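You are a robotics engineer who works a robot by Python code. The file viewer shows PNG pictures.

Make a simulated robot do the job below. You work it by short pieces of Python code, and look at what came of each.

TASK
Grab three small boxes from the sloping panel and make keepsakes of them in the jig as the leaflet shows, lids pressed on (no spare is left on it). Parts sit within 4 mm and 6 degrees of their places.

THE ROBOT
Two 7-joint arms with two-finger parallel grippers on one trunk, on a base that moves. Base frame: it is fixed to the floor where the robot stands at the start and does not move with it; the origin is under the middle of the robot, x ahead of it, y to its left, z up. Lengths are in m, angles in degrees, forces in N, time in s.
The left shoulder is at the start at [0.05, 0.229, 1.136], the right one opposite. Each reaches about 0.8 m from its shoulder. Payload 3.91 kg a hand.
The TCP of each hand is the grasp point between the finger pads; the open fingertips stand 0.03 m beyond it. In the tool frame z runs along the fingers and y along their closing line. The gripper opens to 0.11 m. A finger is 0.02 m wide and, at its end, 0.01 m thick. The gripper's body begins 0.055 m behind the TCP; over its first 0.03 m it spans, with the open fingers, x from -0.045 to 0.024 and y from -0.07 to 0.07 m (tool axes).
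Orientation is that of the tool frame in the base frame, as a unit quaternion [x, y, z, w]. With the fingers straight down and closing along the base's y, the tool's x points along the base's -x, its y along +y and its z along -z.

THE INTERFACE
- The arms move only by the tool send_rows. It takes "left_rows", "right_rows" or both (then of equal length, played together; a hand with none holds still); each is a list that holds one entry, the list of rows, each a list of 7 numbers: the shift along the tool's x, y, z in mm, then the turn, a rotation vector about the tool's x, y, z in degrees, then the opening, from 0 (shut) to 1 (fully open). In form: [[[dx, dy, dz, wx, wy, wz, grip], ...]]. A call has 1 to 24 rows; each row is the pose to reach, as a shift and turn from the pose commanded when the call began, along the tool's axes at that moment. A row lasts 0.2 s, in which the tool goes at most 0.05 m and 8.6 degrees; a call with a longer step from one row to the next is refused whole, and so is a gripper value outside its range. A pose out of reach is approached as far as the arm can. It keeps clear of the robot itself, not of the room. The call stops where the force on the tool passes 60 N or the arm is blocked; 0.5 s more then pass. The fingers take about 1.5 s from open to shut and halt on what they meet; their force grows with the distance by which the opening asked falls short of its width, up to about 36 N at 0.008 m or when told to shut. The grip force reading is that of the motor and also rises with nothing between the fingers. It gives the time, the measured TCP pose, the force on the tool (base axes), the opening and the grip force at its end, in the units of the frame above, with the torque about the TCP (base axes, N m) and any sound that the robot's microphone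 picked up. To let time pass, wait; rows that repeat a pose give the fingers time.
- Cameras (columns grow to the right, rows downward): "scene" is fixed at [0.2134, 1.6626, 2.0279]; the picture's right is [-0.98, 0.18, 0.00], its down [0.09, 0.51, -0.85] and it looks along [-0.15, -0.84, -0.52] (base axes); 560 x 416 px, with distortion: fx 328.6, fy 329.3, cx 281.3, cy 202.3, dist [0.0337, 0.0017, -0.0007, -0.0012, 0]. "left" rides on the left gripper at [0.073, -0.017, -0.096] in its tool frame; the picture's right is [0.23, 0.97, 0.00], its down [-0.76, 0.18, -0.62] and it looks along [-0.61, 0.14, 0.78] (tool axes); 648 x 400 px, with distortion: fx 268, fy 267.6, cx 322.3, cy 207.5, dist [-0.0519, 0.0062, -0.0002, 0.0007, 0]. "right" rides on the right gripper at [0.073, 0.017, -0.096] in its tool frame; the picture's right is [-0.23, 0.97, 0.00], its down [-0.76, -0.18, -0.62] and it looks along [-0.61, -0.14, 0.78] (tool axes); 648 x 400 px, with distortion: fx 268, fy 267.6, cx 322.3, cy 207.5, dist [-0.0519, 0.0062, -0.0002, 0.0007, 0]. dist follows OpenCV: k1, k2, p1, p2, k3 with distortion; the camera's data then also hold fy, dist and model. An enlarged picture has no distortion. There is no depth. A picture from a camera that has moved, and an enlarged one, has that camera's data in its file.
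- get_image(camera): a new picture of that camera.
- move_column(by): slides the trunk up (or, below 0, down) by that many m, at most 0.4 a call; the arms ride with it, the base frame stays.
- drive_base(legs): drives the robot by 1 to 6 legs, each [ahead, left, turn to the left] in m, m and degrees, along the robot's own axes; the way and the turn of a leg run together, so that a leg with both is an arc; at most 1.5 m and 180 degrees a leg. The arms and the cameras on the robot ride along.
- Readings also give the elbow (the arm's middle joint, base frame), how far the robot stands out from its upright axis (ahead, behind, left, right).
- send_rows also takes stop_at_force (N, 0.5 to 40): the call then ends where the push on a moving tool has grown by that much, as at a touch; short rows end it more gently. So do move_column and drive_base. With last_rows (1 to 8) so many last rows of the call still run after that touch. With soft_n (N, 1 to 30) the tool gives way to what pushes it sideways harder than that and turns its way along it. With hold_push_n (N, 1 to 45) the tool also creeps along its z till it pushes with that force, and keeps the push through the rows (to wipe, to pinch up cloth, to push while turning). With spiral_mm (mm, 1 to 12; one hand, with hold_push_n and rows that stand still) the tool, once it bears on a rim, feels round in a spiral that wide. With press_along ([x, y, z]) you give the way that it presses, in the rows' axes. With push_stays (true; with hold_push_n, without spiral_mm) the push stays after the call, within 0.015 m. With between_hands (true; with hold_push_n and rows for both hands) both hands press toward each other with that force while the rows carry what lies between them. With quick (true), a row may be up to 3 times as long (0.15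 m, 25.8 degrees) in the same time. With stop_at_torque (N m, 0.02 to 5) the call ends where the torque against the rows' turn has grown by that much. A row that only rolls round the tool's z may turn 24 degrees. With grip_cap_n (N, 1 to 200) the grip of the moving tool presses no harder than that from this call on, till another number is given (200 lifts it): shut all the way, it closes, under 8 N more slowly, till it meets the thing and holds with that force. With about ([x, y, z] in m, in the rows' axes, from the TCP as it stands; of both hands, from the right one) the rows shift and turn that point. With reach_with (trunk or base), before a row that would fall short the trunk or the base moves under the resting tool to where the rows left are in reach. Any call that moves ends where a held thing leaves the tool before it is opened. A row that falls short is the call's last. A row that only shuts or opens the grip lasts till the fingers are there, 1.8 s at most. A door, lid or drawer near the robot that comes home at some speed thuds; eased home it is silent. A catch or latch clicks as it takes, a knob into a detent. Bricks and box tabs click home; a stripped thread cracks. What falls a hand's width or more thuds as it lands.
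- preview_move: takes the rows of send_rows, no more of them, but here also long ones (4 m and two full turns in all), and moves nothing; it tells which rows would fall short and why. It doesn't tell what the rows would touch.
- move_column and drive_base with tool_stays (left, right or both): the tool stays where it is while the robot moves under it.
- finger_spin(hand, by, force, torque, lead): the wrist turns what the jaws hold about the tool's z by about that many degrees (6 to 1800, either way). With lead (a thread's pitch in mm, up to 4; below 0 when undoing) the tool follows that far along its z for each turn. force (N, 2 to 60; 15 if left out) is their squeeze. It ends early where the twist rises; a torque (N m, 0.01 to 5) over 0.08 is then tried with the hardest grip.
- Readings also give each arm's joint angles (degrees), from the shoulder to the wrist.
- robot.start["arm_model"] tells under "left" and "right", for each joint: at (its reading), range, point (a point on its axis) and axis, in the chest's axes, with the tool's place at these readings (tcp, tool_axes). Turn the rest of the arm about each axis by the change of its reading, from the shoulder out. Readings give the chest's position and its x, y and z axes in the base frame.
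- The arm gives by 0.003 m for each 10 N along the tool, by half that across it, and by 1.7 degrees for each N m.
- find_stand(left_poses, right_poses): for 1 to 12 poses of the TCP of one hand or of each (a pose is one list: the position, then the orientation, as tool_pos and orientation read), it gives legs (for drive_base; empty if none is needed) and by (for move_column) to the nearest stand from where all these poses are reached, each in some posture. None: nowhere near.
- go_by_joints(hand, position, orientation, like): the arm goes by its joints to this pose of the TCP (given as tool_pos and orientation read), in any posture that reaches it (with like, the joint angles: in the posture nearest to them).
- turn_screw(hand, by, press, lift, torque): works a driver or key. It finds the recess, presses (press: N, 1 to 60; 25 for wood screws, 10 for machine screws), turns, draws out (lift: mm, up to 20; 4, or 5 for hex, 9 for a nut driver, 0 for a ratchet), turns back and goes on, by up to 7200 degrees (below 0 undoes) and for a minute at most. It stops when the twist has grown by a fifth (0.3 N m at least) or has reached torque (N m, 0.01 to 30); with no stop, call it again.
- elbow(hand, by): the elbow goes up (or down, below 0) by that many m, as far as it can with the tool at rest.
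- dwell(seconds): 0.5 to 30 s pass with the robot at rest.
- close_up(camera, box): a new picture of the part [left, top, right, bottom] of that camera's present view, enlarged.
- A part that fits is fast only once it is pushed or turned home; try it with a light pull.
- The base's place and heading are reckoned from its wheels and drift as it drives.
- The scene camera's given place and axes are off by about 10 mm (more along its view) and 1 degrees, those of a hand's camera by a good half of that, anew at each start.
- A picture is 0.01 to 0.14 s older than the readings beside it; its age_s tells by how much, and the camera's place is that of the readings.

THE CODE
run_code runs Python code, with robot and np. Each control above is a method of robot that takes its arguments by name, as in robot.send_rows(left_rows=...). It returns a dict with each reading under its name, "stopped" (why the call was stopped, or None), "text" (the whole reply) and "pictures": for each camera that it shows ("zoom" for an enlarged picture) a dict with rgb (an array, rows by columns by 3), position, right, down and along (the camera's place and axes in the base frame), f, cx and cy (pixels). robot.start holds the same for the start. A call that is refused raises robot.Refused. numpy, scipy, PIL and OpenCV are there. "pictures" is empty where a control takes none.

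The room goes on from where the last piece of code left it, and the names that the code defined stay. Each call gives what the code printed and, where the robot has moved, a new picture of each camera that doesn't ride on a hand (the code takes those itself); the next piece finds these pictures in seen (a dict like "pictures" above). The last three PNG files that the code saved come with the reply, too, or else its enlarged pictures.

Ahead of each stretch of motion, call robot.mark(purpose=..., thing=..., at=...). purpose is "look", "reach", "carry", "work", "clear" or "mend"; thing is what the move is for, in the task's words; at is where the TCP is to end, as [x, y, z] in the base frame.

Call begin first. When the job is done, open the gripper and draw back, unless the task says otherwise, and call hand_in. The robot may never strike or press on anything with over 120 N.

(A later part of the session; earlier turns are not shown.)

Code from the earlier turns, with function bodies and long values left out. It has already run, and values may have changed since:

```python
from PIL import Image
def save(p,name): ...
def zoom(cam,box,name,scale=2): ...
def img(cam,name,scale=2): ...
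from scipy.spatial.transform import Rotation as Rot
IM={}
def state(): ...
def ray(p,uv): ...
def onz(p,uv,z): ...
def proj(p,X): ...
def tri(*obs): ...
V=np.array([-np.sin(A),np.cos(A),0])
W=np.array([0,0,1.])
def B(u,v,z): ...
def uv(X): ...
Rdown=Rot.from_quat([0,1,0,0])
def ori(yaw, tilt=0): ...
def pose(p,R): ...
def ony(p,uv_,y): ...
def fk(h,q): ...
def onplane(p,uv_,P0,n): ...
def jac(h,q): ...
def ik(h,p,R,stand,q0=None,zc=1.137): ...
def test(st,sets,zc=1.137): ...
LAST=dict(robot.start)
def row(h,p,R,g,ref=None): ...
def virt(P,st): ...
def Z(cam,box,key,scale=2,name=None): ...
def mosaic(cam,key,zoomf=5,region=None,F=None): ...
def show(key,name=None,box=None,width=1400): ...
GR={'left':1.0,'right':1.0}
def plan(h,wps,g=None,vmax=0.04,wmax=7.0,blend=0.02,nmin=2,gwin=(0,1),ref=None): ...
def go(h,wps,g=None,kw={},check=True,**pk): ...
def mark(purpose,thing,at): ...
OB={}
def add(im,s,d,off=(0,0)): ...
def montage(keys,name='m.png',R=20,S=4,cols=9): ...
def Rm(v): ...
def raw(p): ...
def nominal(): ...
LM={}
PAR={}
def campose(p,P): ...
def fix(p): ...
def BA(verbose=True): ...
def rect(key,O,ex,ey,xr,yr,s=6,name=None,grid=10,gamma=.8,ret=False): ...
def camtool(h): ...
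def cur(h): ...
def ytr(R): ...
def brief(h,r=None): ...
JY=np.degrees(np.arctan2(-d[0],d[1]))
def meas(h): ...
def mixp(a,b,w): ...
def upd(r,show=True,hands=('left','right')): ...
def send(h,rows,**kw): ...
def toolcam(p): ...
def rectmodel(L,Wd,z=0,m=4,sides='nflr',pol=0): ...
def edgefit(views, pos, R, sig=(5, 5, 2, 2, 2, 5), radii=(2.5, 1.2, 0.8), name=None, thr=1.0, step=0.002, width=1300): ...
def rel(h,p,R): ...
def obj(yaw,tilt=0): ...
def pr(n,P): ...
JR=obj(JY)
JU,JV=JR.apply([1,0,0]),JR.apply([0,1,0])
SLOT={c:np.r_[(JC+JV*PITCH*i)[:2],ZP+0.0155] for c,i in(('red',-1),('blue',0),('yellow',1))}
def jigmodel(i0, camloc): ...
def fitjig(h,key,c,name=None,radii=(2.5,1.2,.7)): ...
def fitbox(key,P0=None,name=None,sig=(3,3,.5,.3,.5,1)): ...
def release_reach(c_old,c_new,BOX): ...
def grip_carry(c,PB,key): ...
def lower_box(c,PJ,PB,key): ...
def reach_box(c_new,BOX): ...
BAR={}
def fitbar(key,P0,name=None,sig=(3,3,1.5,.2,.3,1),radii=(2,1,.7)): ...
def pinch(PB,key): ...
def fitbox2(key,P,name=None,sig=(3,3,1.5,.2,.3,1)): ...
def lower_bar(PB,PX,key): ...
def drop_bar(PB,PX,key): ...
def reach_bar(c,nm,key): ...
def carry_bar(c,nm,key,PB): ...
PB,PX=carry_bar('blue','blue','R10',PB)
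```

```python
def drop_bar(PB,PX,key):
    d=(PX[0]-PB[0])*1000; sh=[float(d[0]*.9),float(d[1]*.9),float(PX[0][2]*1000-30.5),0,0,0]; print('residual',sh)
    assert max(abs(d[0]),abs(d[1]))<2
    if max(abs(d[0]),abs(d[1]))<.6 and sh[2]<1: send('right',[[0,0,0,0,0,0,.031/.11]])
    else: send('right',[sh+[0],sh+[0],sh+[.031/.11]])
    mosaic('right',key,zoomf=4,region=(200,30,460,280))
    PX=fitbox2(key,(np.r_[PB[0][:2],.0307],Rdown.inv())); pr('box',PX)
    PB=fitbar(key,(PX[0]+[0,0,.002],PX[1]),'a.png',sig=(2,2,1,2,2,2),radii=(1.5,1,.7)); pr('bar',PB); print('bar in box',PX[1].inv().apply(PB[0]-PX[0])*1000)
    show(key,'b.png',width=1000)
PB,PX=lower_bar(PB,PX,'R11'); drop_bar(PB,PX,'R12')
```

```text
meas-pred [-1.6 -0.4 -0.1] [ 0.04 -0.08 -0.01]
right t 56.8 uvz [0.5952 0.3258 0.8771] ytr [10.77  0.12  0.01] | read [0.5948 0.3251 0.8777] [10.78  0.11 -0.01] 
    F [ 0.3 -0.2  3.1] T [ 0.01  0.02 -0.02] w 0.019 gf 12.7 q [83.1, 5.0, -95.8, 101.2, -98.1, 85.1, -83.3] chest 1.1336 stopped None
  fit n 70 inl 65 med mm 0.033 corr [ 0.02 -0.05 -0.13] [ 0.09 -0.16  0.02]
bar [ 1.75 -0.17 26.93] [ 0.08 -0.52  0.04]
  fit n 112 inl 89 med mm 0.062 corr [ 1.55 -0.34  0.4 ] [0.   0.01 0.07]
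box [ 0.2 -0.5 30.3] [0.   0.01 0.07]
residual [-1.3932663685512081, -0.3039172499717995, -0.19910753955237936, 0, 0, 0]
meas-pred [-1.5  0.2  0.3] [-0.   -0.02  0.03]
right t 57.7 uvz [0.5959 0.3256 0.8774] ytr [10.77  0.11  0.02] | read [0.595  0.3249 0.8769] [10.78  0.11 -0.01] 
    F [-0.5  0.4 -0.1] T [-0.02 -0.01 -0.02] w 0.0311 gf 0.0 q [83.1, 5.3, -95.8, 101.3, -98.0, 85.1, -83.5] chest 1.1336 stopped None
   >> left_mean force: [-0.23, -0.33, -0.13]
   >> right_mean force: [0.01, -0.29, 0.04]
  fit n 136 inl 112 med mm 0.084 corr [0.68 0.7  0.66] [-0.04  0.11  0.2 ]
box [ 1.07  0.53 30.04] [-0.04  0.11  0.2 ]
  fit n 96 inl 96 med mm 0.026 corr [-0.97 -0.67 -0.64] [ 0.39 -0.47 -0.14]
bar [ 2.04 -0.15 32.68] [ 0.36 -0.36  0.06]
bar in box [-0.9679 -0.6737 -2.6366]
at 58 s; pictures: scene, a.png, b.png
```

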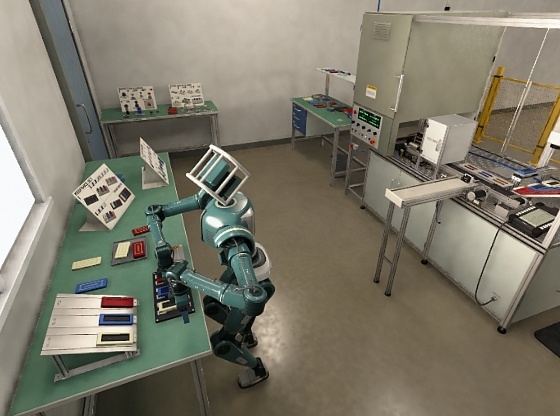

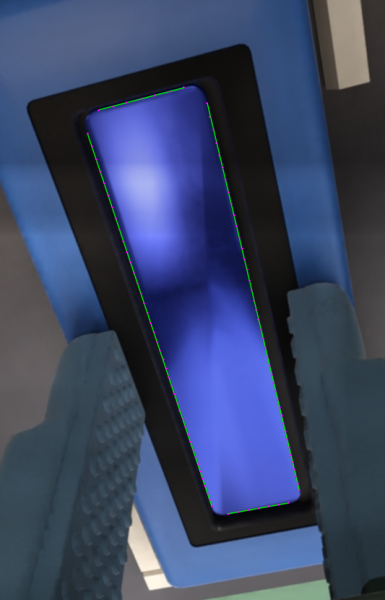

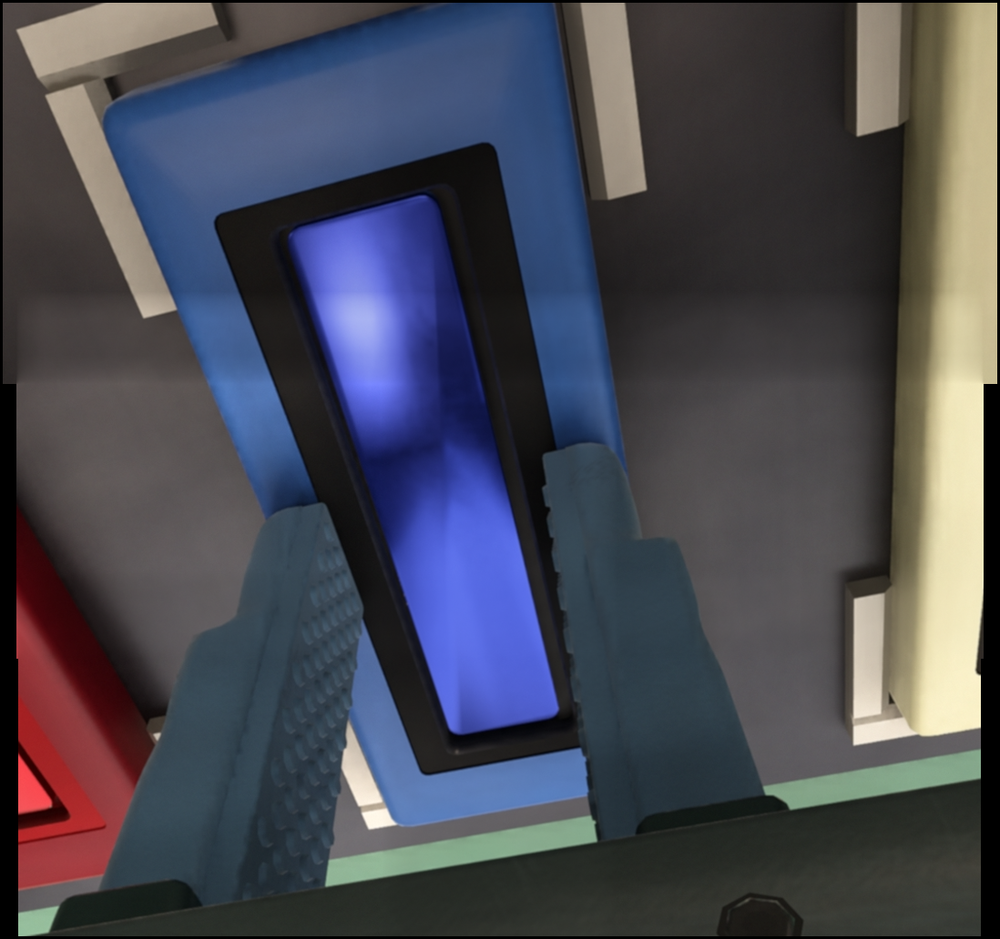

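```python
PB=reach_bar('yellow','orange','R13')
assert np.abs(PB[0][:2]).max()<.005
PB=pinch(PB,'R14')
assert .018<LAST['right_grip_width']<.021
PB,PX=carry_bar('yellow','orange','R15',PB)
```

```text
meas-pred [-0.1 -1.8 -2.8] [-0.02 -0.07 -0.12]
right t 60.5 uvz [ 0.5679 -0.0123  0.8659] ytr [11.74 -0.06 -0.12] | read [ 0.5676 -0.0139  0.8653] [11.71 -0.01 -0.11] 
    F [ 1.2 -0.6 -0.5] T [-0.01  0.   -0.01] w 0.0311 gf 0.0 q [81.1, 73.6, -98.1, 132.4, -103.2, 79.6, -121.0] chest 1.1333 stopped None
pred [-0.17  1.84 32.18] [ 0.12 -0.07  0.02]
  fit n 93 inl 81 med mm 0.065 corr [ 0.68  0.5  -0.39] [ 0.02 -0.15  0.06]
bar [-0.85  2.34 32.57] [ 0.14 -0.22  0.08]
meas-pred [-0.5  0.3  0.4] [-0.01  0.12  0.03]
right t 62.5 uvz [ 0.5684 -0.0098  0.8599] ytr [11.72 -0.01 -0.1 ] | read [ 0.5682 -0.0095  0.8596] [11.71 -0.01 -0.11] 
    F [-0.3  0.6  0.7] T [-0.01  0.   -0.02] w 0.0193 gf 12.2 q [80.3, 72.7, -98.5, 131.9, -104.2, 78.9, -120.4] chest 1.1333 stopped None
  fit n 67 inl 56 med mm 0.067 corr [-1.73  0.03  1.07] [-0.02 -0.54  0.08]
bar [ 1.73  0.03 25.23] [-0.02 -0.54  0.08]
meas-pred [-1.2  1.9  1.2] [-0.17  0.12 -0.02]
right t 66.0 uvz [0.5934 0.4247 0.8863] ytr [10.69  0.12 -0.02] | read [0.5931 0.4241 0.8867] [10.67  0.11 -0.01] 
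    F [-0.4 -0.2 -0.4] T [-0.03  0.04  0.04] w 0.0193 gf 12.2 q [84.9, -13.3, -95.2, 80.9, -94.4, 85.4, -85.4] chest 1.1308 stopped None
  fit n 62 inl 61 med mm 0.048 corr [ 0.55 -0.04  0.12] [-0.16  0.69 -0.28]
bar [ 1.18 -0.01 25.1 ] [-0.18  0.16 -0.2 ]
  fit n 86 inl 85 med mm 0.021 corr [-1.68  0.81  1.25] [-0.23 -0.1   0.04]
jig [ 0.62 -1.03 49.14] [-0.21  0.01  0.21]
  fit n 111 inl 91 med mm 0.049 corr [ 0.61 -0.8  -0.92] [ 0.01 -0.04 -0.02]
box [ 0.   -1.83 39.96] [-0.2  -0.03  0.2 ]
at 66 s; pictures: scene, c.png, a.png, b.png
```

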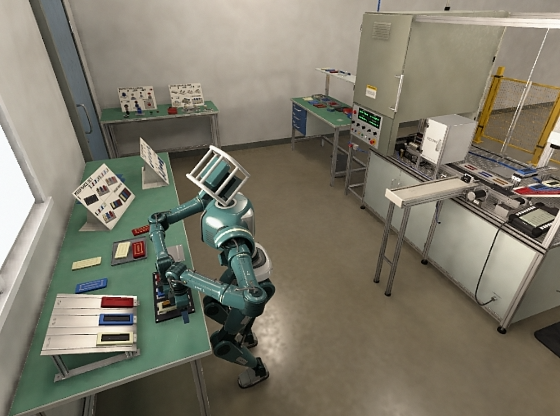

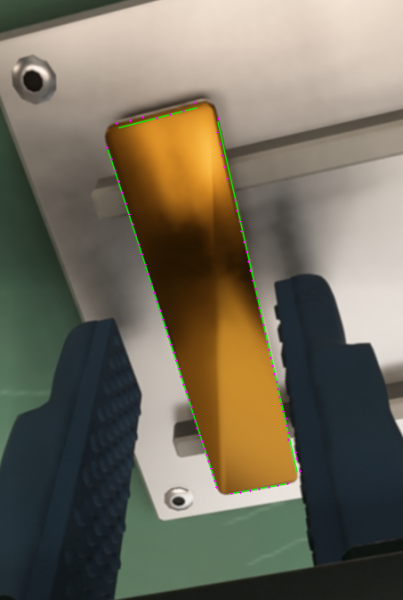

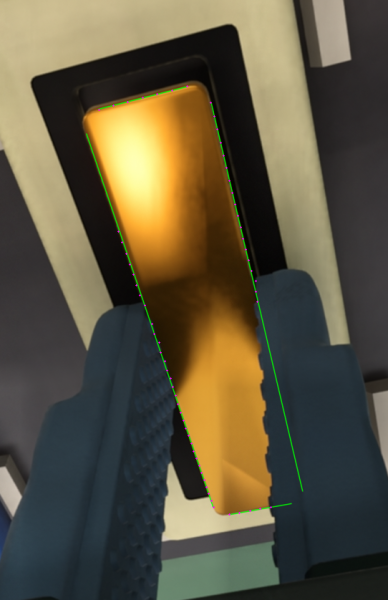

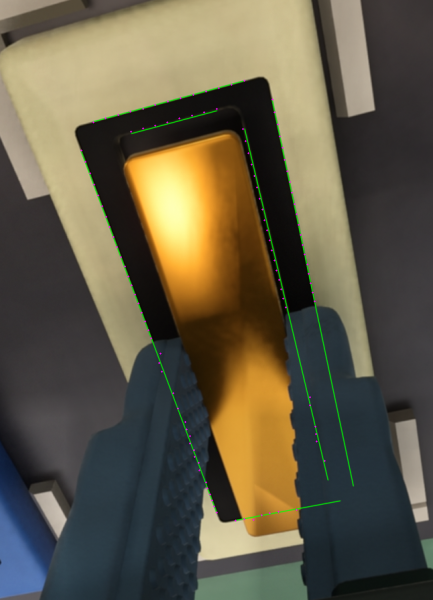

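```python
PB,PX=lower_bar(PB,(PX[0]-[0,0,.0005],PX[1]),'R16'); drop_bar(PB,PX,'R17')
Z('left',[0,0,260,200],'v1')
```

```text
meas-pred [-0.1 -1.  -0.5] [ 0.24 -0.06 -0.04]
right t 67.0 uvz [0.5945 0.4224 0.8773] ytr [11.21  0.09 -0.04] | read [0.5953 0.4219 0.8768] [11.36  0.1  -0.13] 
    F [ 0.3  0.6 -0.5] T [-0.   -0.02  0.02] w 0.0193 gf 12.1 q [84.1, -12.9, -96.1, 81.0, -95.1, 84.5, -86.3] chest 1.1308 stopped None
  fit n 71 inl 66 med mm 0.042 corr [ 0.08 -0.09 -0.14] [ 0.17 -0.27  0.21]
bar [ 1.11 -0.1  25.24] [-0.02 -0.12  0.  ]
  fit n 114 inl 88 med mm 0.046 corr [-0.34  0.83  0.02] [ 0.01 -0.1  -0.45]
box [ 1.45  0.73 30.68] [ 0.01 -0.1  -0.45]
residual [0.3045682422938689, 0.7509595657179027, 0.18336081873201238, 0, 0, 0]
meas-pred [ 0.4 -1.1  0.6] [ 0.09  0.01 -0.07]
right t 67.9 uvz [0.5944 0.4226 0.8775] ytr [11.25  0.09 -0.08] | read [0.5943 0.4225 0.8768] [11.25  0.09 -0.24] 
    F [ 0.5 -0.1  0. ] T [ 0.01 -0.02  0.  ] w 0.0313 gf 0.2 q [84.1, -13.0, -96.1, 81.1, -95.1, 84.5, -86.1] chest 1.1308 stopped None
   >> left_mean force: [-0.05, -0.26, -0.09]
   >> right_mean force: [0.08, 0.02, 0.0]
  fit n 126 inl 115 med mm 0.09 corr [0.57 0.67 0.37] [-0.04  0.11 -0.44]
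box [ 0.54  0.57 30.33] [-0.04  0.11 -0.44]
  fit n 92 inl 92 med mm 0.022 corr [-0.38 -0.81 -0.44] [ 0.06 -0.43  0.46]
bar [ 0.93 -0.24 32.76] [ 0.02 -0.31  0.02]
bar in box [-0.3776 -0.8056 -2.4354]
at 68 s; pictures: scene, a.png, b.png, v1.png
```

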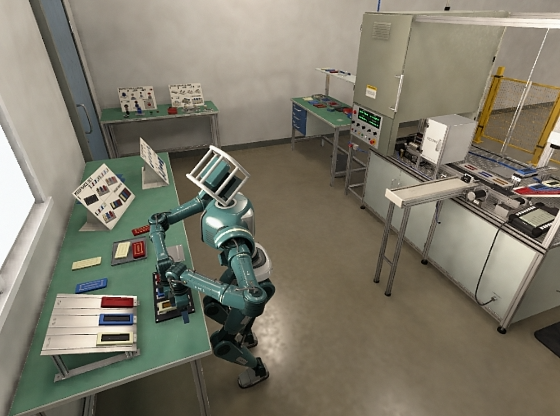

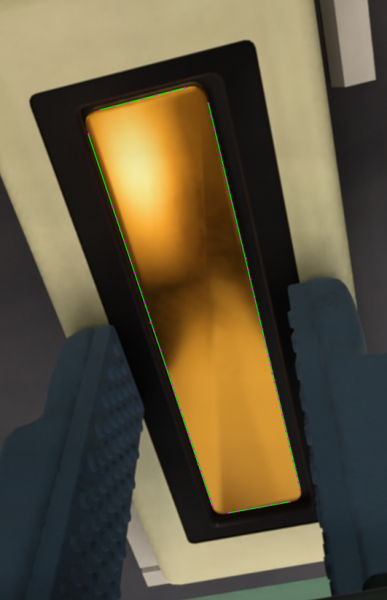

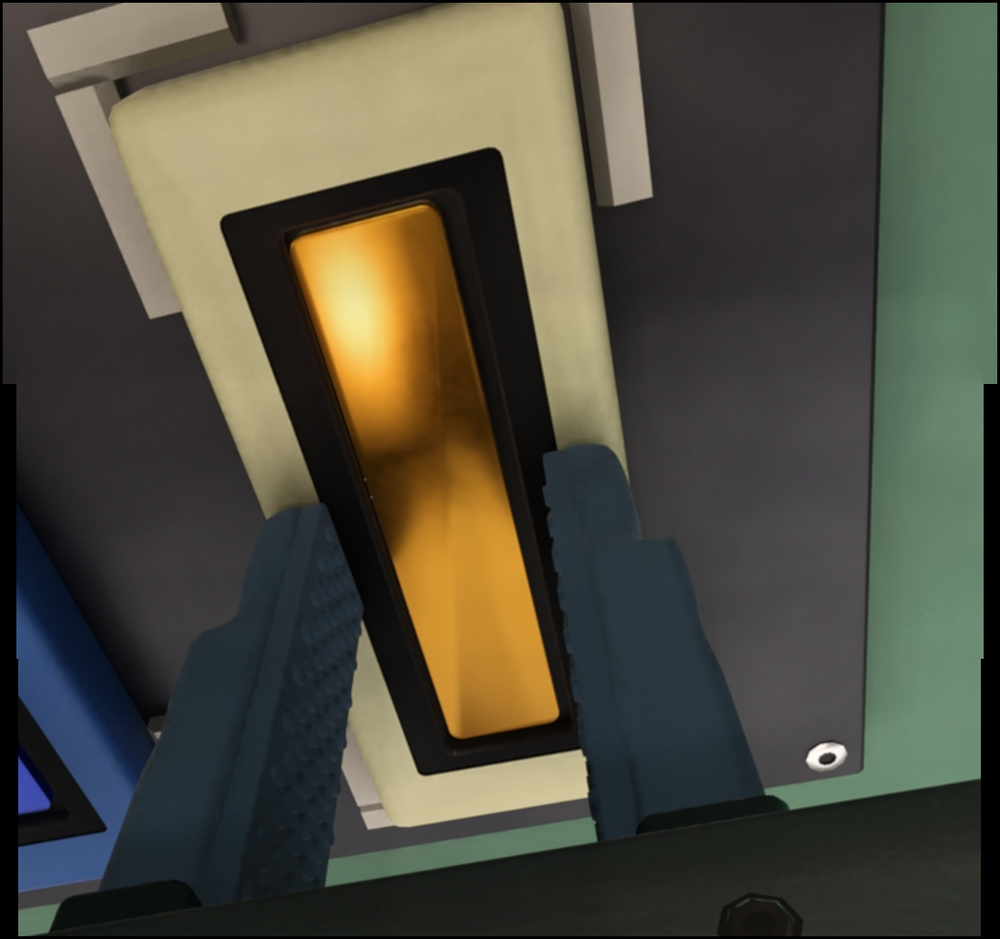

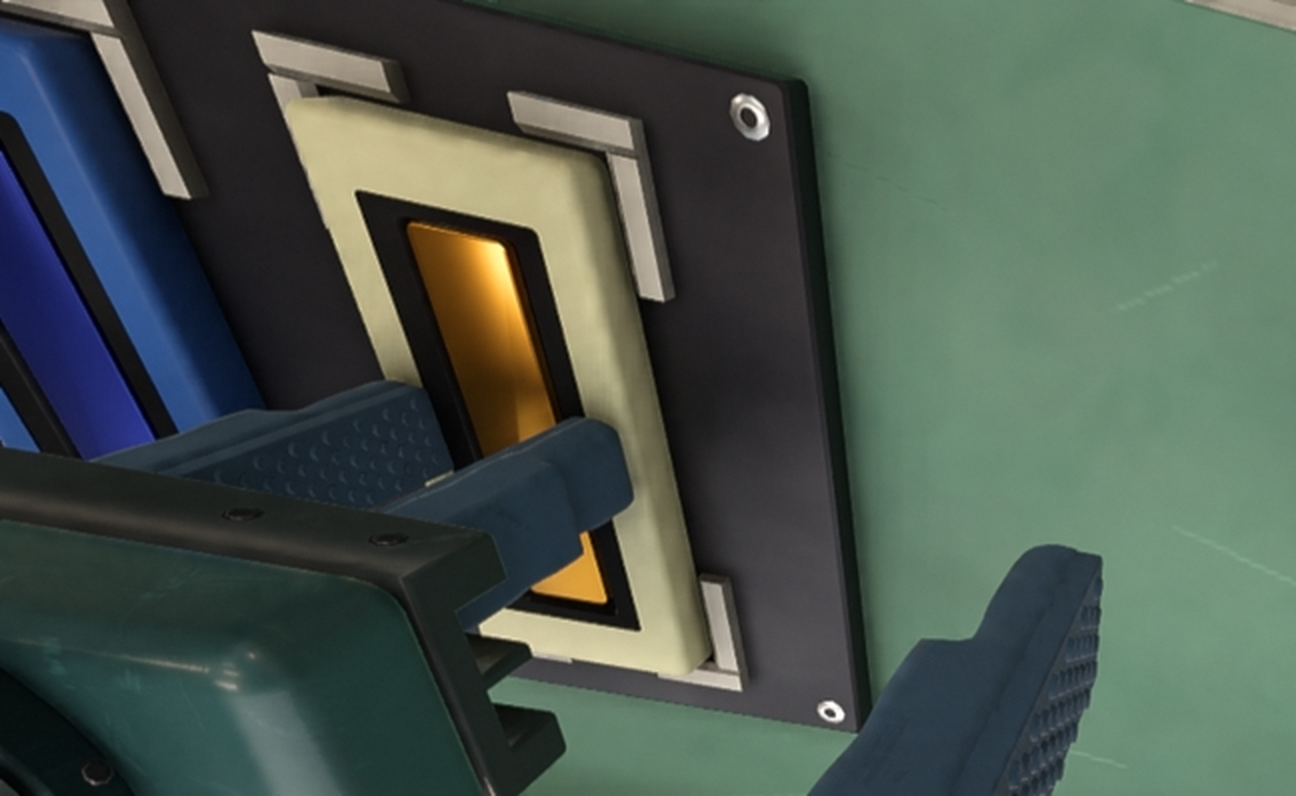

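```python
f2=lambda px:(np.array(px)+.5)/0.392267-.5
rs=[(850,89),(875,135),(600,219),(577,171)]; rr=[(276,477),(398,569),(371,579),(250,496)]
for perm in ([3,0,1,2],[0,1,2,3],[0,3,2,1]):
    print([ (uv(tri(('s_tray',a),('R2',f2(rr[j])))[0]),tri(('s_tray',a),('R2',f2(rr[j])))[1][0]) for a,j in zip(rs,perm)])
print(uv(LM['lb2']),uv(LM['lb3']))
```

```text
[(array([ 0.6648, -0.2915,  0.8336]), np.float64(1.2)), (array([ 0.6592, -0.2729,  0.8249]), np.float64(2.1)), (array([ 0.7504, -0.2359,  0.8363]), np.float64(2.2)), (array([ 0.7565, -0.2632,  0.838 ]), np.float64(0.0))]
[(array([ 0.6608, -0.274 ,  0.8352]), np.float64(7.3)), (array([ 0.6491, -0.1196,  0.9312]), np.float64(8.7)), (array([ 0.7538, -0.2573,  0.831 ]), np.float64(9.4)), (array([ 0.7919, -0.5533,  0.6454]), np.float64(6.4))]
[(array([ 0.6608, -0.274 ,  0.8352]), np.float64(7.3)), (array([ 0.6613, -0.2837,  0.828 ]), np.float64(10.7)), (array([ 0.7538, -0.2573,  0.831 ]), np.float64(9.4)), (array([ 0.752 , -0.2395,  0.8449]), np.float64(7.1))]
[1.0039 0.1642 0.834 ] [1.0053 0.1272 0.832 ]
at 68 s; pictures: none, as the robot has not moved
```

```python
ZL=0.8345
LIDP={}
for c,k,pts in(('red','s_tray',[(850,89),(875,135),(600,219),(577,171)]),('yellow','s_yb',[(695,121),(686,192),(330,268),(347,193)]),('blue','s_yb',[(793,509),(783,594),(399,681),(415,592)])):
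    P=np.array([onz(k,p,ZL) for p in pts]); d=P[3]+P[2]-P[0]-P[1]; LIDP[c]=(P.mean(0),obj(np.degrees(np.arctan2(d[1],d[0])))); print(c,uv(P.mean(0)),ytr(LIDP[c][1]*Rdown),np.linalg.norm(P-np.roll(P,-1,0),axis=1))
def rl(k,c,s=4.5): return rect(k,LIDP[c][0],-LIDP[c][1].apply([1,0,0]),LIDP[c][1].apply([0,1,0]),(-80,80),(-45,60),s=s)
Image.fromarray(np.vstack([np.hstack([rl('s_tray','red'),rl('R2','red')]),np.hstack([rl('s_yb','blue'),rl('L2','blue')]),np.hstack([rl('s_yb','yellow'),rl('R1','blue')])])).save('a.png')
print(uv(IM['s_yb']['position']))
```

```text
red [ 0.7071 -0.2614  0.8345] [22.7919 -0.      0.    ] [0.0343 0.0946 0.0344 0.0949]
yellow [ 0.9951 -0.0413  0.8345] [10.6765 -0.      0.    ] [0.0343 0.0941 0.0349 0.0935]
blue [0.9563 0.1485 0.8345] [10.059 -0.     0.   ] [0.0347 0.0939 0.0352 0.0941]
[0.5207 1.5976 2.026 ]
at 68 s; pictures: a.png
```

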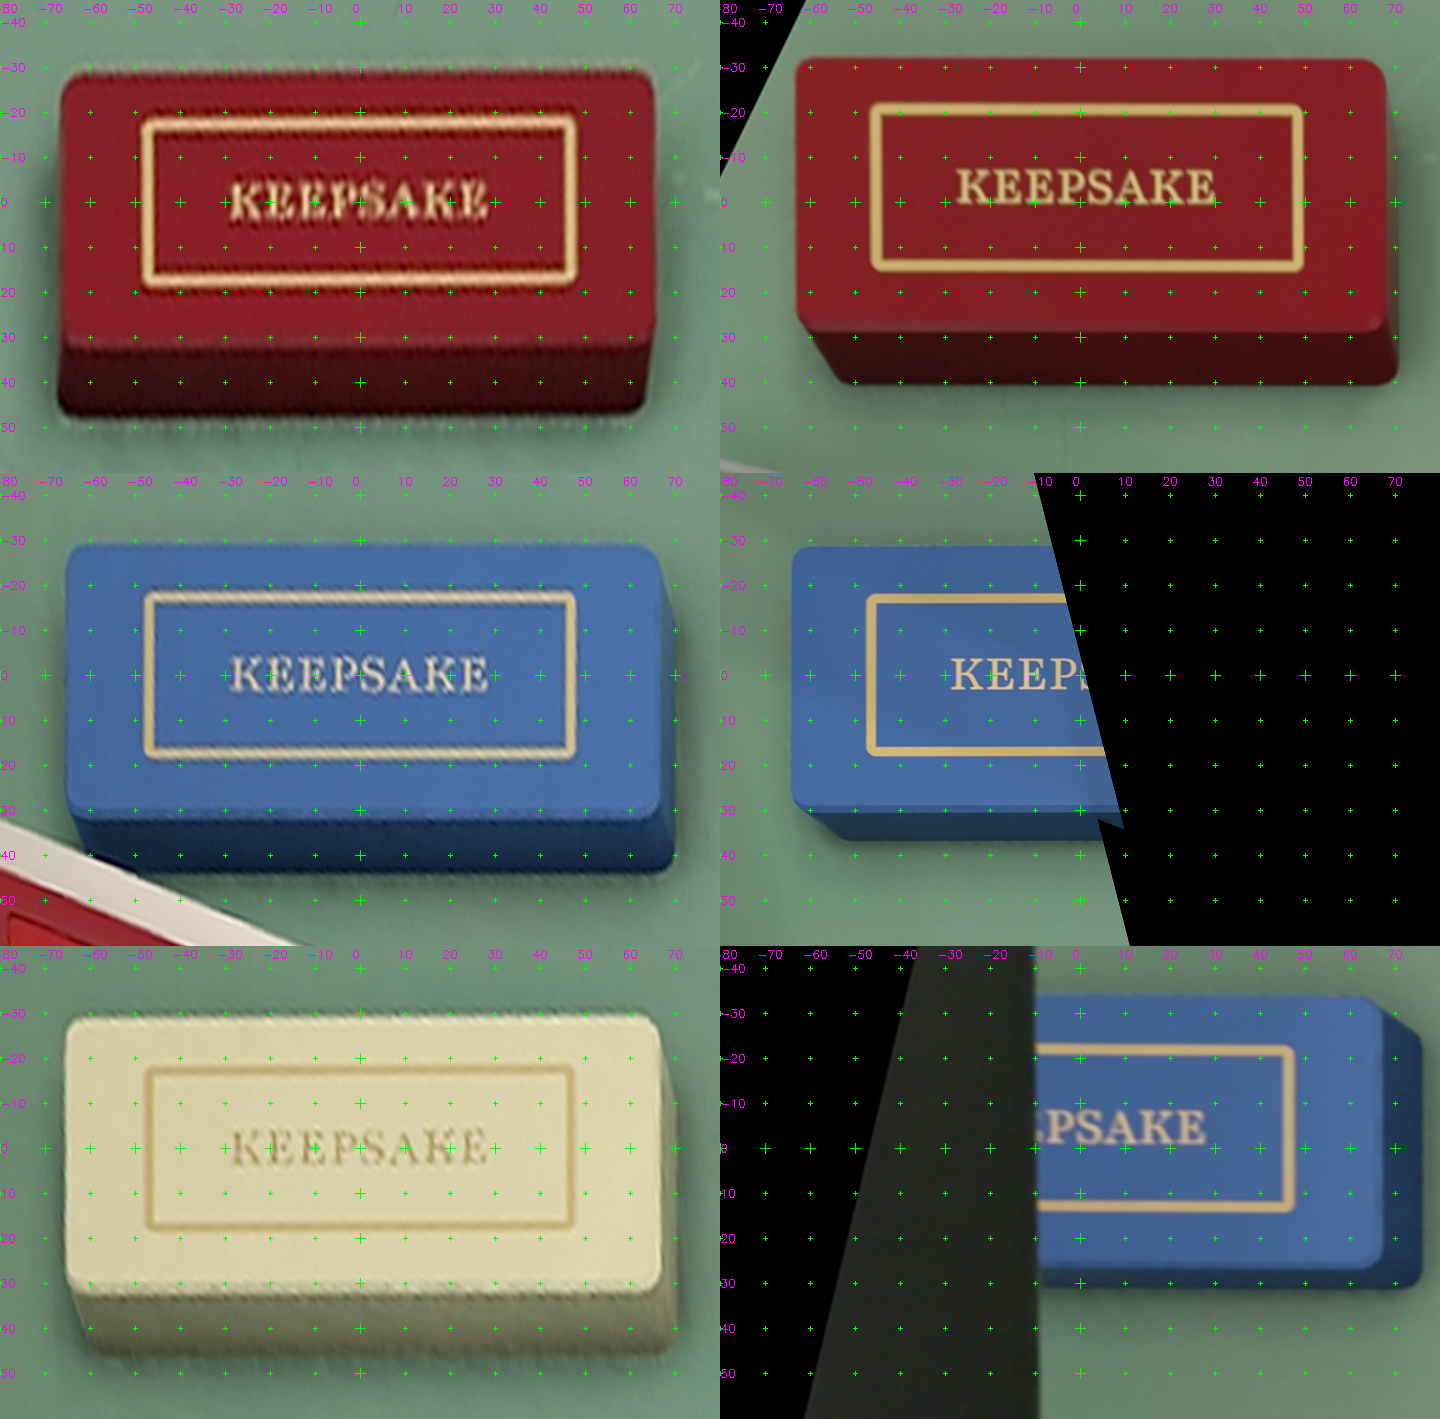

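```python
def lidpose(c,dz=0): return np.r_[LIDP[c][0][:2],.8535+dz],LIDP[c][1]*Rdown
def slotpose(c,dz=0): return np.r_[SLOT[c][:2],.870+dz],ori(JY)
p0,R0=cur('right'); cx_,cy_,hd=LAST['robot x, y, heading']; Rn=Rot.from_euler('z',hd,degrees=True)
def virt2(P,st):
    Rb=Rot.from_euler('z',st[2],degrees=True); return Rn.apply(Rb.inv().apply(P[0]-B(st[0],st[1],0)))+[cx_,cy_,0],Rn*Rb.inv()*P[1]
via=(B(.75,-.02,.93),ori(15))
for st in [(0.28,0.06,46),(0.28,0.08,43),(0.29,0.06,42)]:
    print(st)
    for seq in ([via,lidpose('red',.07),lidpose('red'),lidpose('red',.07),via,slotpose('red',.06),slotpose('red'),lidpose('blue',.07),lidpose('blue'),slotpose('blue')],[lidpose('yellow',.07),lidpose('yellow'),slotpose('yellow',.06),slotpose('yellow',-.015)]):
        print(robot.preview_move(right_rows=[[row('right',*virt2(P,st),.7) for P in seq]])['text'])
    test(st,(('right',[pose(*P) for P in(slotpose('red'),via,lidpose('red',.07),lidpose('red'),lidpose('blue'),lidpose('yellow'),slotpose('yellow'))]),),1.131)
```

```text
(0.28, 0.06, 46)
every row is in reach
every row is in reach
right [0.594  0.2265 0.87  ] [  89.   24. -103.  115.  -96.   78.  -53.] 0.0 [ 0.34 -0.34 -0.01]
right [ 0.75 -0.02  0.93] [  78.   82.  -79.  127.  -92.   90. -104.] 0.0 [ 0.11 -0.53 -0.01]
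right [ 0.7071 -0.2614  0.9235] [  62.  131.  -82.  128.  -84.   69. -159.] 0.0 [-0.11 -0.48  0.09]
right [ 0.7071 -0.2614  0.8535] [  37.  124.  -82.  126.  -87.   44. -155.] 0.0 [-0.04 -0.5   0.13]
right [0.9563 0.1485 0.8535] [  82.   34.  -93.   51.  -91.   80. -127.] 0.0 [ 0.32 -0.38 -0.04]
right [ 0.9951 -0.0413  0.8535] [  79.   57.  -89.   58.  -91.   80. -144.] 0.0 [ 0.23 -0.48 -0.04]
right [0.5945 0.4228 0.87  ] [ 86. -10. -98.  61. -90.  81. -74.] 0.0 [ 0.35 -0.16 -0.03]
(0.28, 0.08, 43)
every row is in reach
every row is in reach
right [0.594  0.2265 0.87  ] [  89.   24. -103.  116.  -97.   78.  -54.] 0.0 [ 0.34 -0.34 -0.01]
right [ 0.75 -0.02  0.93] [  80.   81.  -81.  126.  -92.   90. -107.] 0.0 [ 0.12 -0.53 -0.01]
right [ 0.7071 -0.2614  0.9235] [  62.  127.  -80.  125.  -83.   70. -162.] 0.0 [-0.1  -0.49  0.09]
right [ 0.7071 -0.2614  0.8535] [  39.  122.  -81.  123.  -86.   47. -158.] 0.0 [-0.04 -0.5   0.12]
right [0.9563 0.1485 0.8535] [  82.   31.  -93.   49.  -90.   80. -129.] 0.0 [ 0.32 -0.37 -0.04]
right [ 0.9951 -0.0413  0.8535] [  80.   54.  -89.   55.  -91.   80. -147.] 0.0 [ 0.25 -0.47 -0.04]
right [0.5945 0.4228 0.87  ] [ 86. -10. -99.  65. -90.  81. -73.] 0.0 [ 0.35 -0.16 -0.02]
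(0.29, 0.06, 42)
every row is in reach
every row is in reach
right [0.594  0.2265 0.87  ] [  90.   18. -103.  112.  -95.   78.  -54.] 0.0 [ 0.35 -0.31 -0.01]
right [ 0.75 -0.02  0.93] [  85.   75.  -87.  126.  -92.   89. -103.] 0.0 [ 0.15 -0.52 -0.01]
right [ 0.7071 -0.2614  0.9235] [  58.  126.  -77.  129.  -84.   68. -156.] 0.0 [-0.09 -0.49  0.09]
right [ 0.7071 -0.2614  0.8535] [  32.  121.  -74.  127.  -88.   45. -152.] 0.0 [-0.02 -0.5   0.12]
right [0.9563 0.1485 0.8535] [  83.   27.  -93.   47.  -90.   81. -128.] 0.0 [ 0.33 -0.35 -0.04]
right [ 0.9951 -0.0413  0.8535] [  80.   51.  -90.   57.  -91.   80. -143.] 0.0 [ 0.26 -0.46 -0.04]
right [0.5945 0.4228 0.87  ] [ 85. -16. -97.  56. -91.  82. -76.] 0.0 [ 0.34 -0.12 -0.03]
at 68 s; pictures: scene
```

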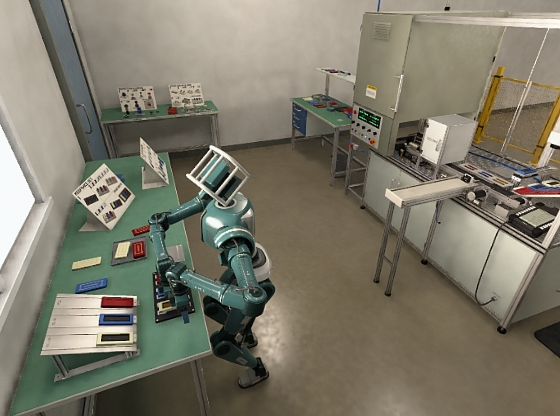

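```python
p0,R0=cur('right'); t1=B(.63,.10,.96); GL=0.078/.11
mark('clear','orange bar',t1)
go('right',[(p0+W*.06,R0),(t1,ori(-12))],g=GL,gwin=(.12,.9),blend=.04)
mark('reach','red lid',lidpose('red')[0])
r=upd(robot.drive_base(legs=[[-0.0174,-0.2025,34.2]]),False); STAND=2; brief('right'); brief('left'); print(r['robot x, y, heading'])
mosaic('right','R18',zoomf=4,region=(0,0,648,280)); print(show('R18'))
```

```text
meas-pred [ 2.5  0.6 -1.5] [0.16 0.1  0.12]
right t 70.8 uvz [0.6325 0.1006 0.9585] ytr [-11.84   0.1    0.12] | read [0.6326 0.1007 0.9587] [-11.82   0.1    0.13] 
    F [ 0.6 -0.2 -0.8] T [-0.   -0.01  0.01] w 0.0773 gf 0.2 q [90.8, 47.2, -87.8, 120.2, -88.3, 92.1, -84.6] chest 1.1334 stopped None
right t 73.0 uvz [0.6987 0.161  0.9591] ytr [23.4   0.05 -0.04] | read [0.6979 0.1607 0.9594] [23.43 -0.    0.  ] 
    F [ 0.  -0.8 -0.5] T [ 0.03 -0.03  0.  ] w 0.0773 gf 0.2 q [90.8, 47.2, -87.8, 120.2, -88.3, 92.1, -84.5] chest 1.1338 stopped None
left t 73.0 uvz [0.3281 0.5375 0.9991] ytr [46.04  0.12  0.  ] | read [0.3279 0.5378 0.999 ] [46.05  0.11 -0.04] 
    F [ 0.2 -0.1 -0.8] T [ 0.01 -0.01  0.  ] w 0.0724 gf 0.1 q [84.0, 92.1, -71.6, 132.9, 98.6, -98.9, 41.7] chest 1.1338 stopped None
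[0.2715, 0.1289, 45.7]
0.489853044086774
at 73 s; pictures: scene, R18.png
```

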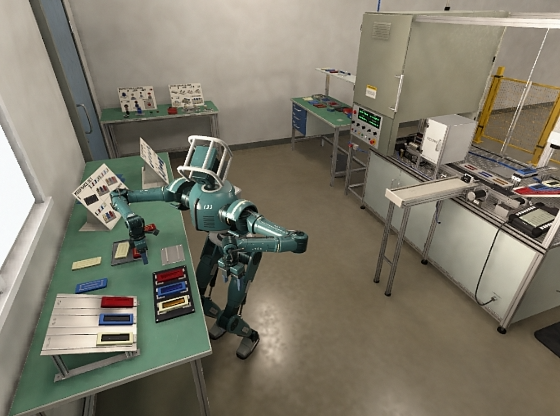

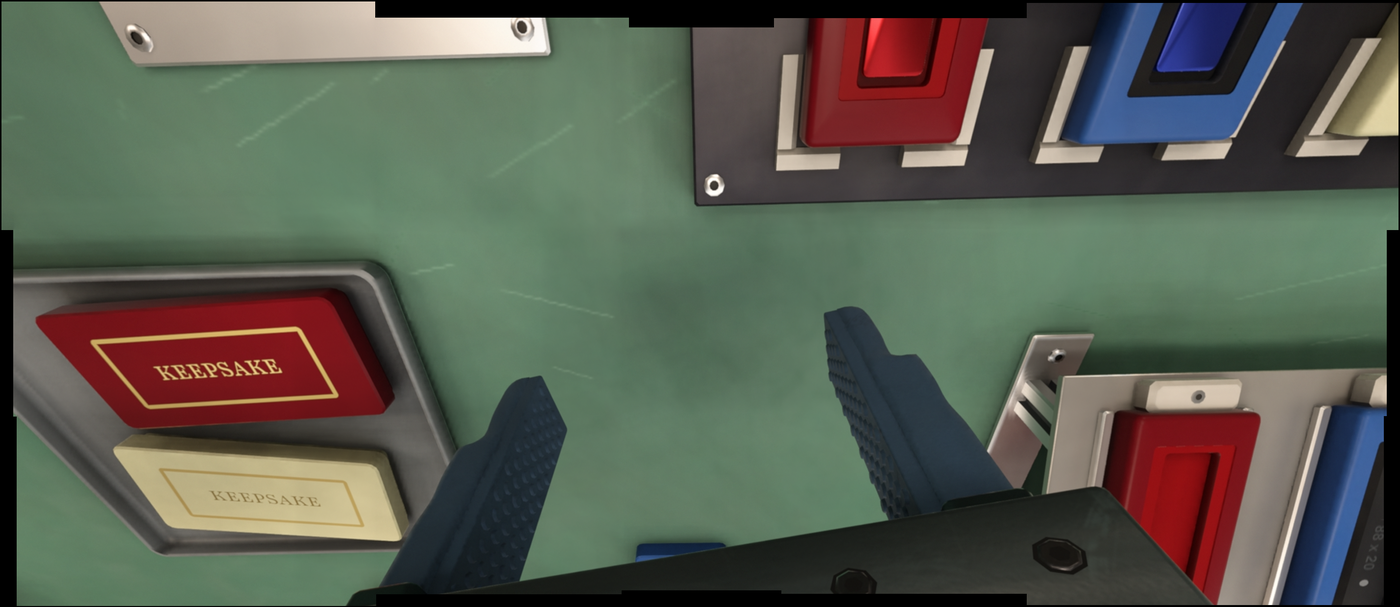

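```python
s_=0.489853
add('R18',s_,{'P_fr':(137,37),'P_fl':(521,27),'J_fr':(714,185),'F_r':(1058,357),'stop_r':(1198,397),'f+-':(541.5,375),'f--':(567.5,429),'f++':(824,313)}); IM['R18']['w']=.0773
ks=['P_fr','P_fl','J_fr','F_r','stop_r']
old=np.array([LM[k] for k in ks]); fix(IM['R17'])
def own(p):
    q=dict(p); o,M=raw(p); c=PAR['c'+p['cam']]; q['position']=o+M@c[:3]; q['right'],q['down'],q['along']=(M@Rm(c[3:])).T; return q
new=np.array([onz(own(IM['R18']),OB[(k,'R18')],LM[k][2]) for k in ks]); print(uv(new-old)*1000)
a=old-old.mean(0); b=new-new.mean(0); th=np.arctan2((a[:,0]*b[:,1]-a[:,1]*b[:,0]).sum(),(a[:,:2]*b[:,:2]).sum()); print(np.degrees(th))
RT=Rot.from_rotvec([0,0,th]); TT=lambda X:RT.apply(X-old.mean(0))+new.mean(0)
print(uv(new-TT(old))*1000)
f3=lambda px:(np.array(px)+.5)/0.392267-.5
for a_,b_ in zip([(681,393),(567,414),(580,587),(697,561)],[(161,436),(194,467),(295,439),(262,405)]): print(uv(tri(('s_tray',a_),('R1',f3(b_)))[0]))
Z('scene',[145,255,205,325],'s_jig2')
```

```text
[[ 2.5276  4.8229  0.    ]
 [ 1.2219  4.0387  0.    ]
 [ 0.2629  4.6615  0.    ]
 [-1.4298  4.9886  0.    ]
 [-1.4922  4.7318  0.    ]]
0.5288377953324337
[[ 0.2476  0.757   0.    ]
 [ 0.1803 -0.0279  0.    ]
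 [-0.1688  0.1336  0.    ]
 [-0.2683 -0.3157  0.    ]
 [ 0.0093 -0.5469  0.    ]]
[ 0.7221 -0.0923  0.8545]
[ 0.7602 -0.1143  0.8398]
[ 0.7572 -0.0205  0.8372]
[ 0.7216 -0.0153  0.8423]
at 73 s; pictures: s_jig2.png
```

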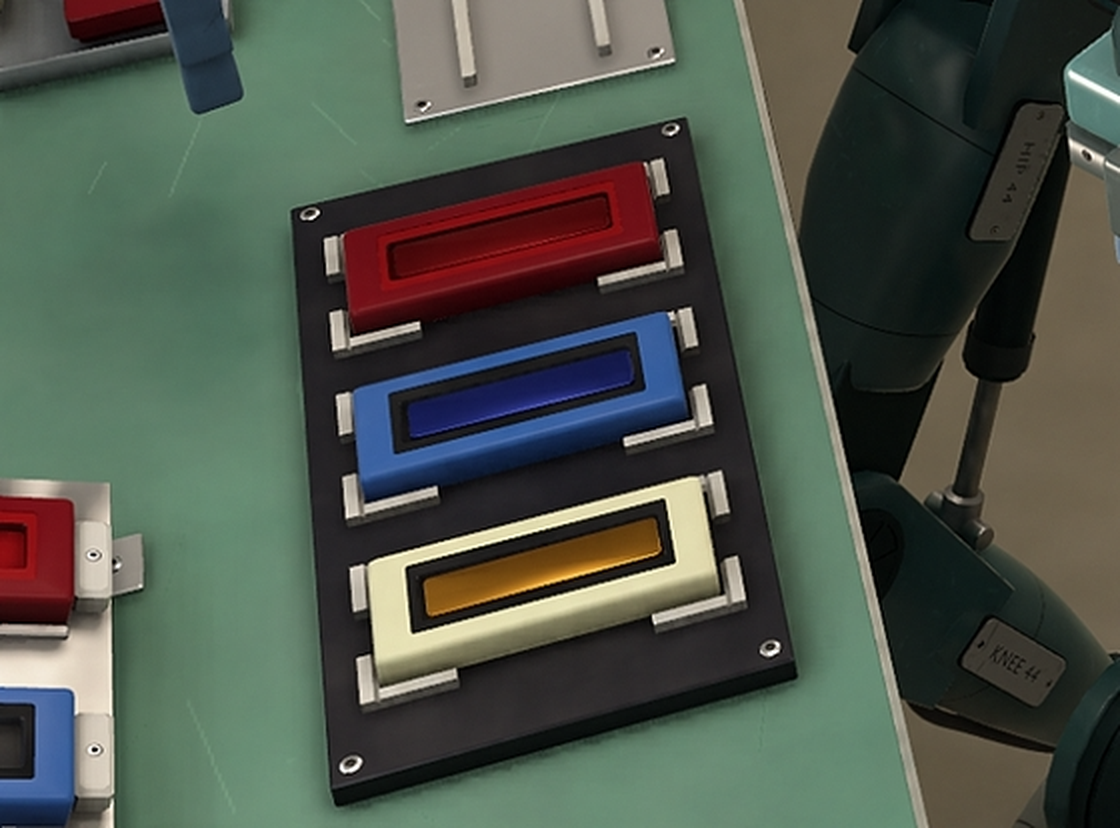

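```python
SLOT1={c:v.copy() for c,v in SLOT.items()}; JR1,JY1,JU1,JV1=JR,JY,JU,JV; LIDP1=dict(LIDP)
SLOT={c:TT(v) for c,v in SLOT1.items()}; JR=RT*JR1; JY=JY1+np.degrees(th); JU,JV=JR.apply([1,0,0]),JR.apply([0,1,0])
LIDP={c:(TT(np.r_[(p-V*.0035)[:2],.832]),RT*R) for c,(p,R) in LIDP1.items()}
tgt,R1_=lidpose('red',.018)
mark('reach','red lid',lidpose('red')[0])
go('right',[(B(.75,-.06,.95),ori(23)),(tgt+W*.055,R1_),(tgt,R1_)],blend=.04)
mosaic('right','R19',zoomf=4,region=(130,0,520,280)); show('R19',width=1000)
P=rel('right',*LIDP['red']); pr('pred',P)
IM['t']=toolcam(IM['R19']); rect('t',P[0],-P[1].apply([1,0,0]),P[1].apply([0,1,0]),(-80,80),(-45,45),s=8,name='a.png');
```

```text
meas-pred [ 0.6  0.4 -0. ] [ 0.04  0.06 -0.02]
right t 76.4 uvz [ 0.7118 -0.2599  0.8715] ytr [23.34  0.03 -0.01] | read [ 0.7116 -0.2602  0.8712] [23.43 -0.    0.  ] 
    F [ 0.5  0.5 -0.6] T [ 0.01 -0.02  0.02] w 0.0773 gf 0.1 q [87.9, 130.3, -104.8, 125.9, -98.7, 75.9, -161.1] chest 1.1362 stopped None
pred [ 0.37 -0.12 39.49] [ 0.01  0.03 -0.02]
at 76 s; pictures: scene, R19.png, a.png
```

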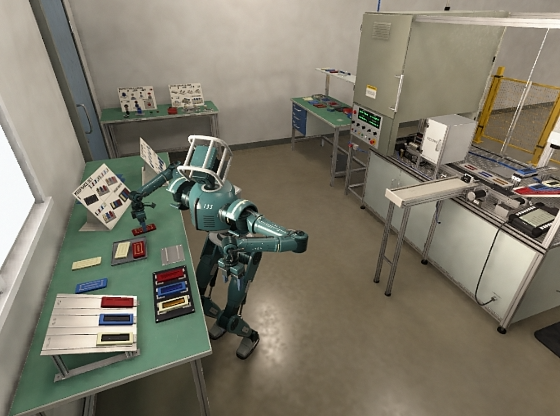

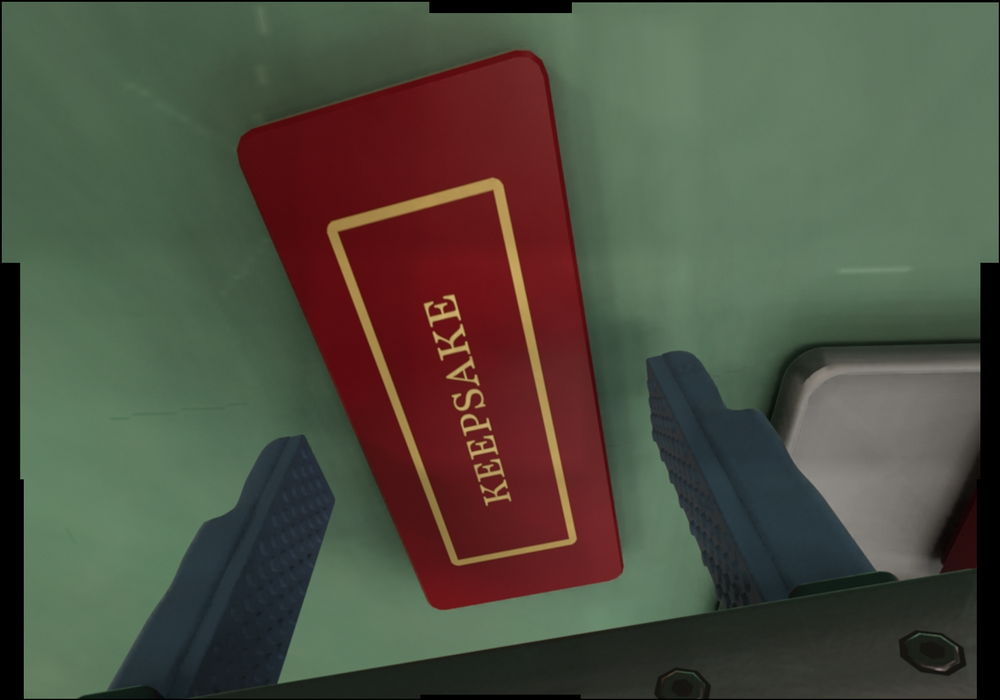

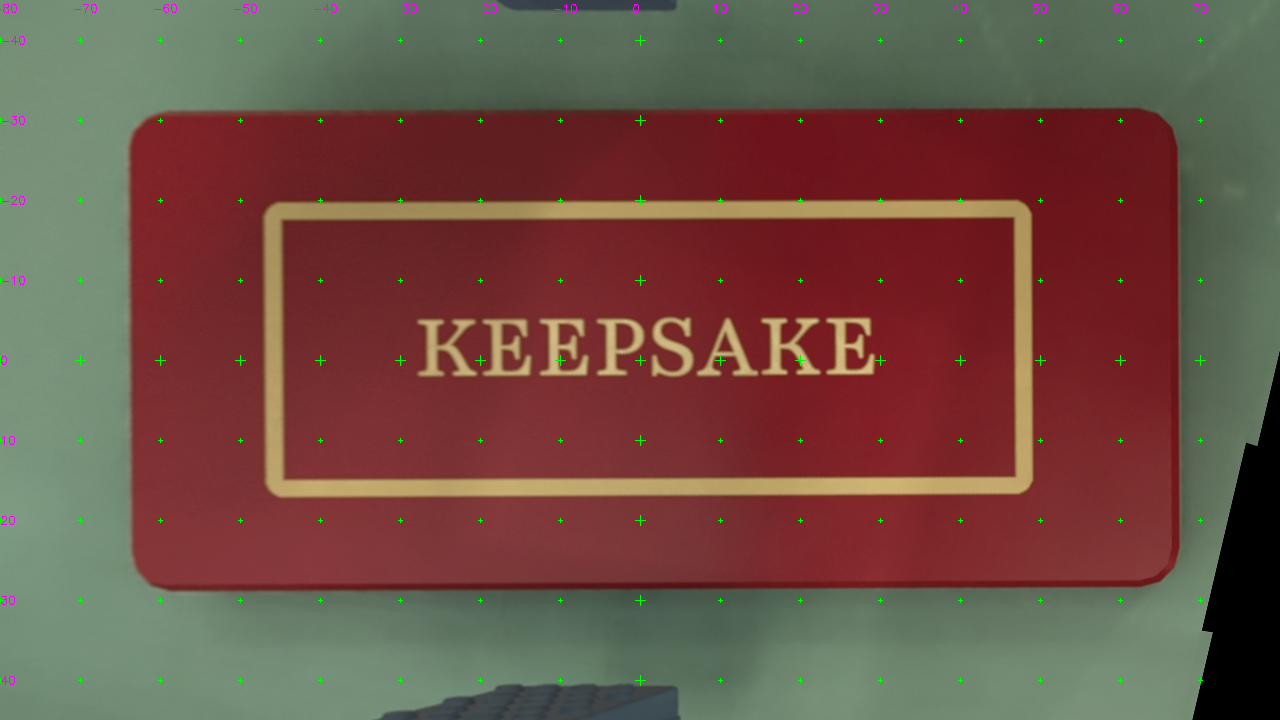

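```python
def lidmodel(c):
    s=-1 if c=='yellow' else 1
    return rectmodel(96.2,36.9,m=3,pol=-s)+rectmodel(91.7,32.6,m=2,pol=s)
def fitlid(key,c,P0,name=None,sig=(3,3,1.5,.3,.5,1),radii=(3,1.5,.7)):
    return edgefit([(toolcam(IM[key]),lidmodel(c))],*P0,sig=sig,name=name,radii=radii,thr=2)
def grip_lid(c,PL,key):
    d=PL[0]*1000; wz=-float((Rdown*PL[1]).as_rotvec(degrees=True)[2]); dz=float(d[2]-21.6); g=GR['right']
    f=lambda t,g:[float(d[0]),float(d[1]),dz*t,0,0,wz,g]
    send('right',[f(.4,g),f(.8,.074/.11),f(1,.070/.11),f(1,0)],grip_cap_n=30)
    mosaic('right',key,zoomf=4,region=(180,20,480,280))
    PL=fitlid(key,c,(np.array([0,0,.0216]),Rdown.inv()),'a.png',sig=(3,3,1.5,1,1,1)); pr('lid',PL); return PL
PL=fitlid('R19','red',P); pr('lid',PL)
PL=grip_lid('red',PL,'R20')
```

```text
fit n 234 inl 234 med mm 0.024 corr [-0.79 -1.58 -0.54] [-0.02 -0.16  0.22]
lid [ 1.16 -1.7  40.03] [-0.01 -0.13  0.21]
meas-pred [-0.2  1.  -0.4] [-0.12  0.02  0.01]
right t 77.7 uvz [ 0.711  -0.2612  0.8529] ytr [23.48  0.04 -0.  ] | read [ 0.7108 -0.2619  0.8526] [23.43 -0.    0.  ] 
    F [ 0.6 -0.3  0.1] T [-0.02  0.02 -0.03] w 0.0606 gf 24.3 q [87.3, 129.3, -108.5, 124.9, -100.7, 72.2, -160.6] chest 1.1362 stopped None
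  fit n 234 inl 234 med mm 0.027 corr [ 0.3  -0.06  0.34] [-0.17 -0.27  0.1 ]
lid [-0.3  -0.06 21.26] [-0.17 -0.27  0.1 ]
at 78 s; pictures: scene, a.png
```

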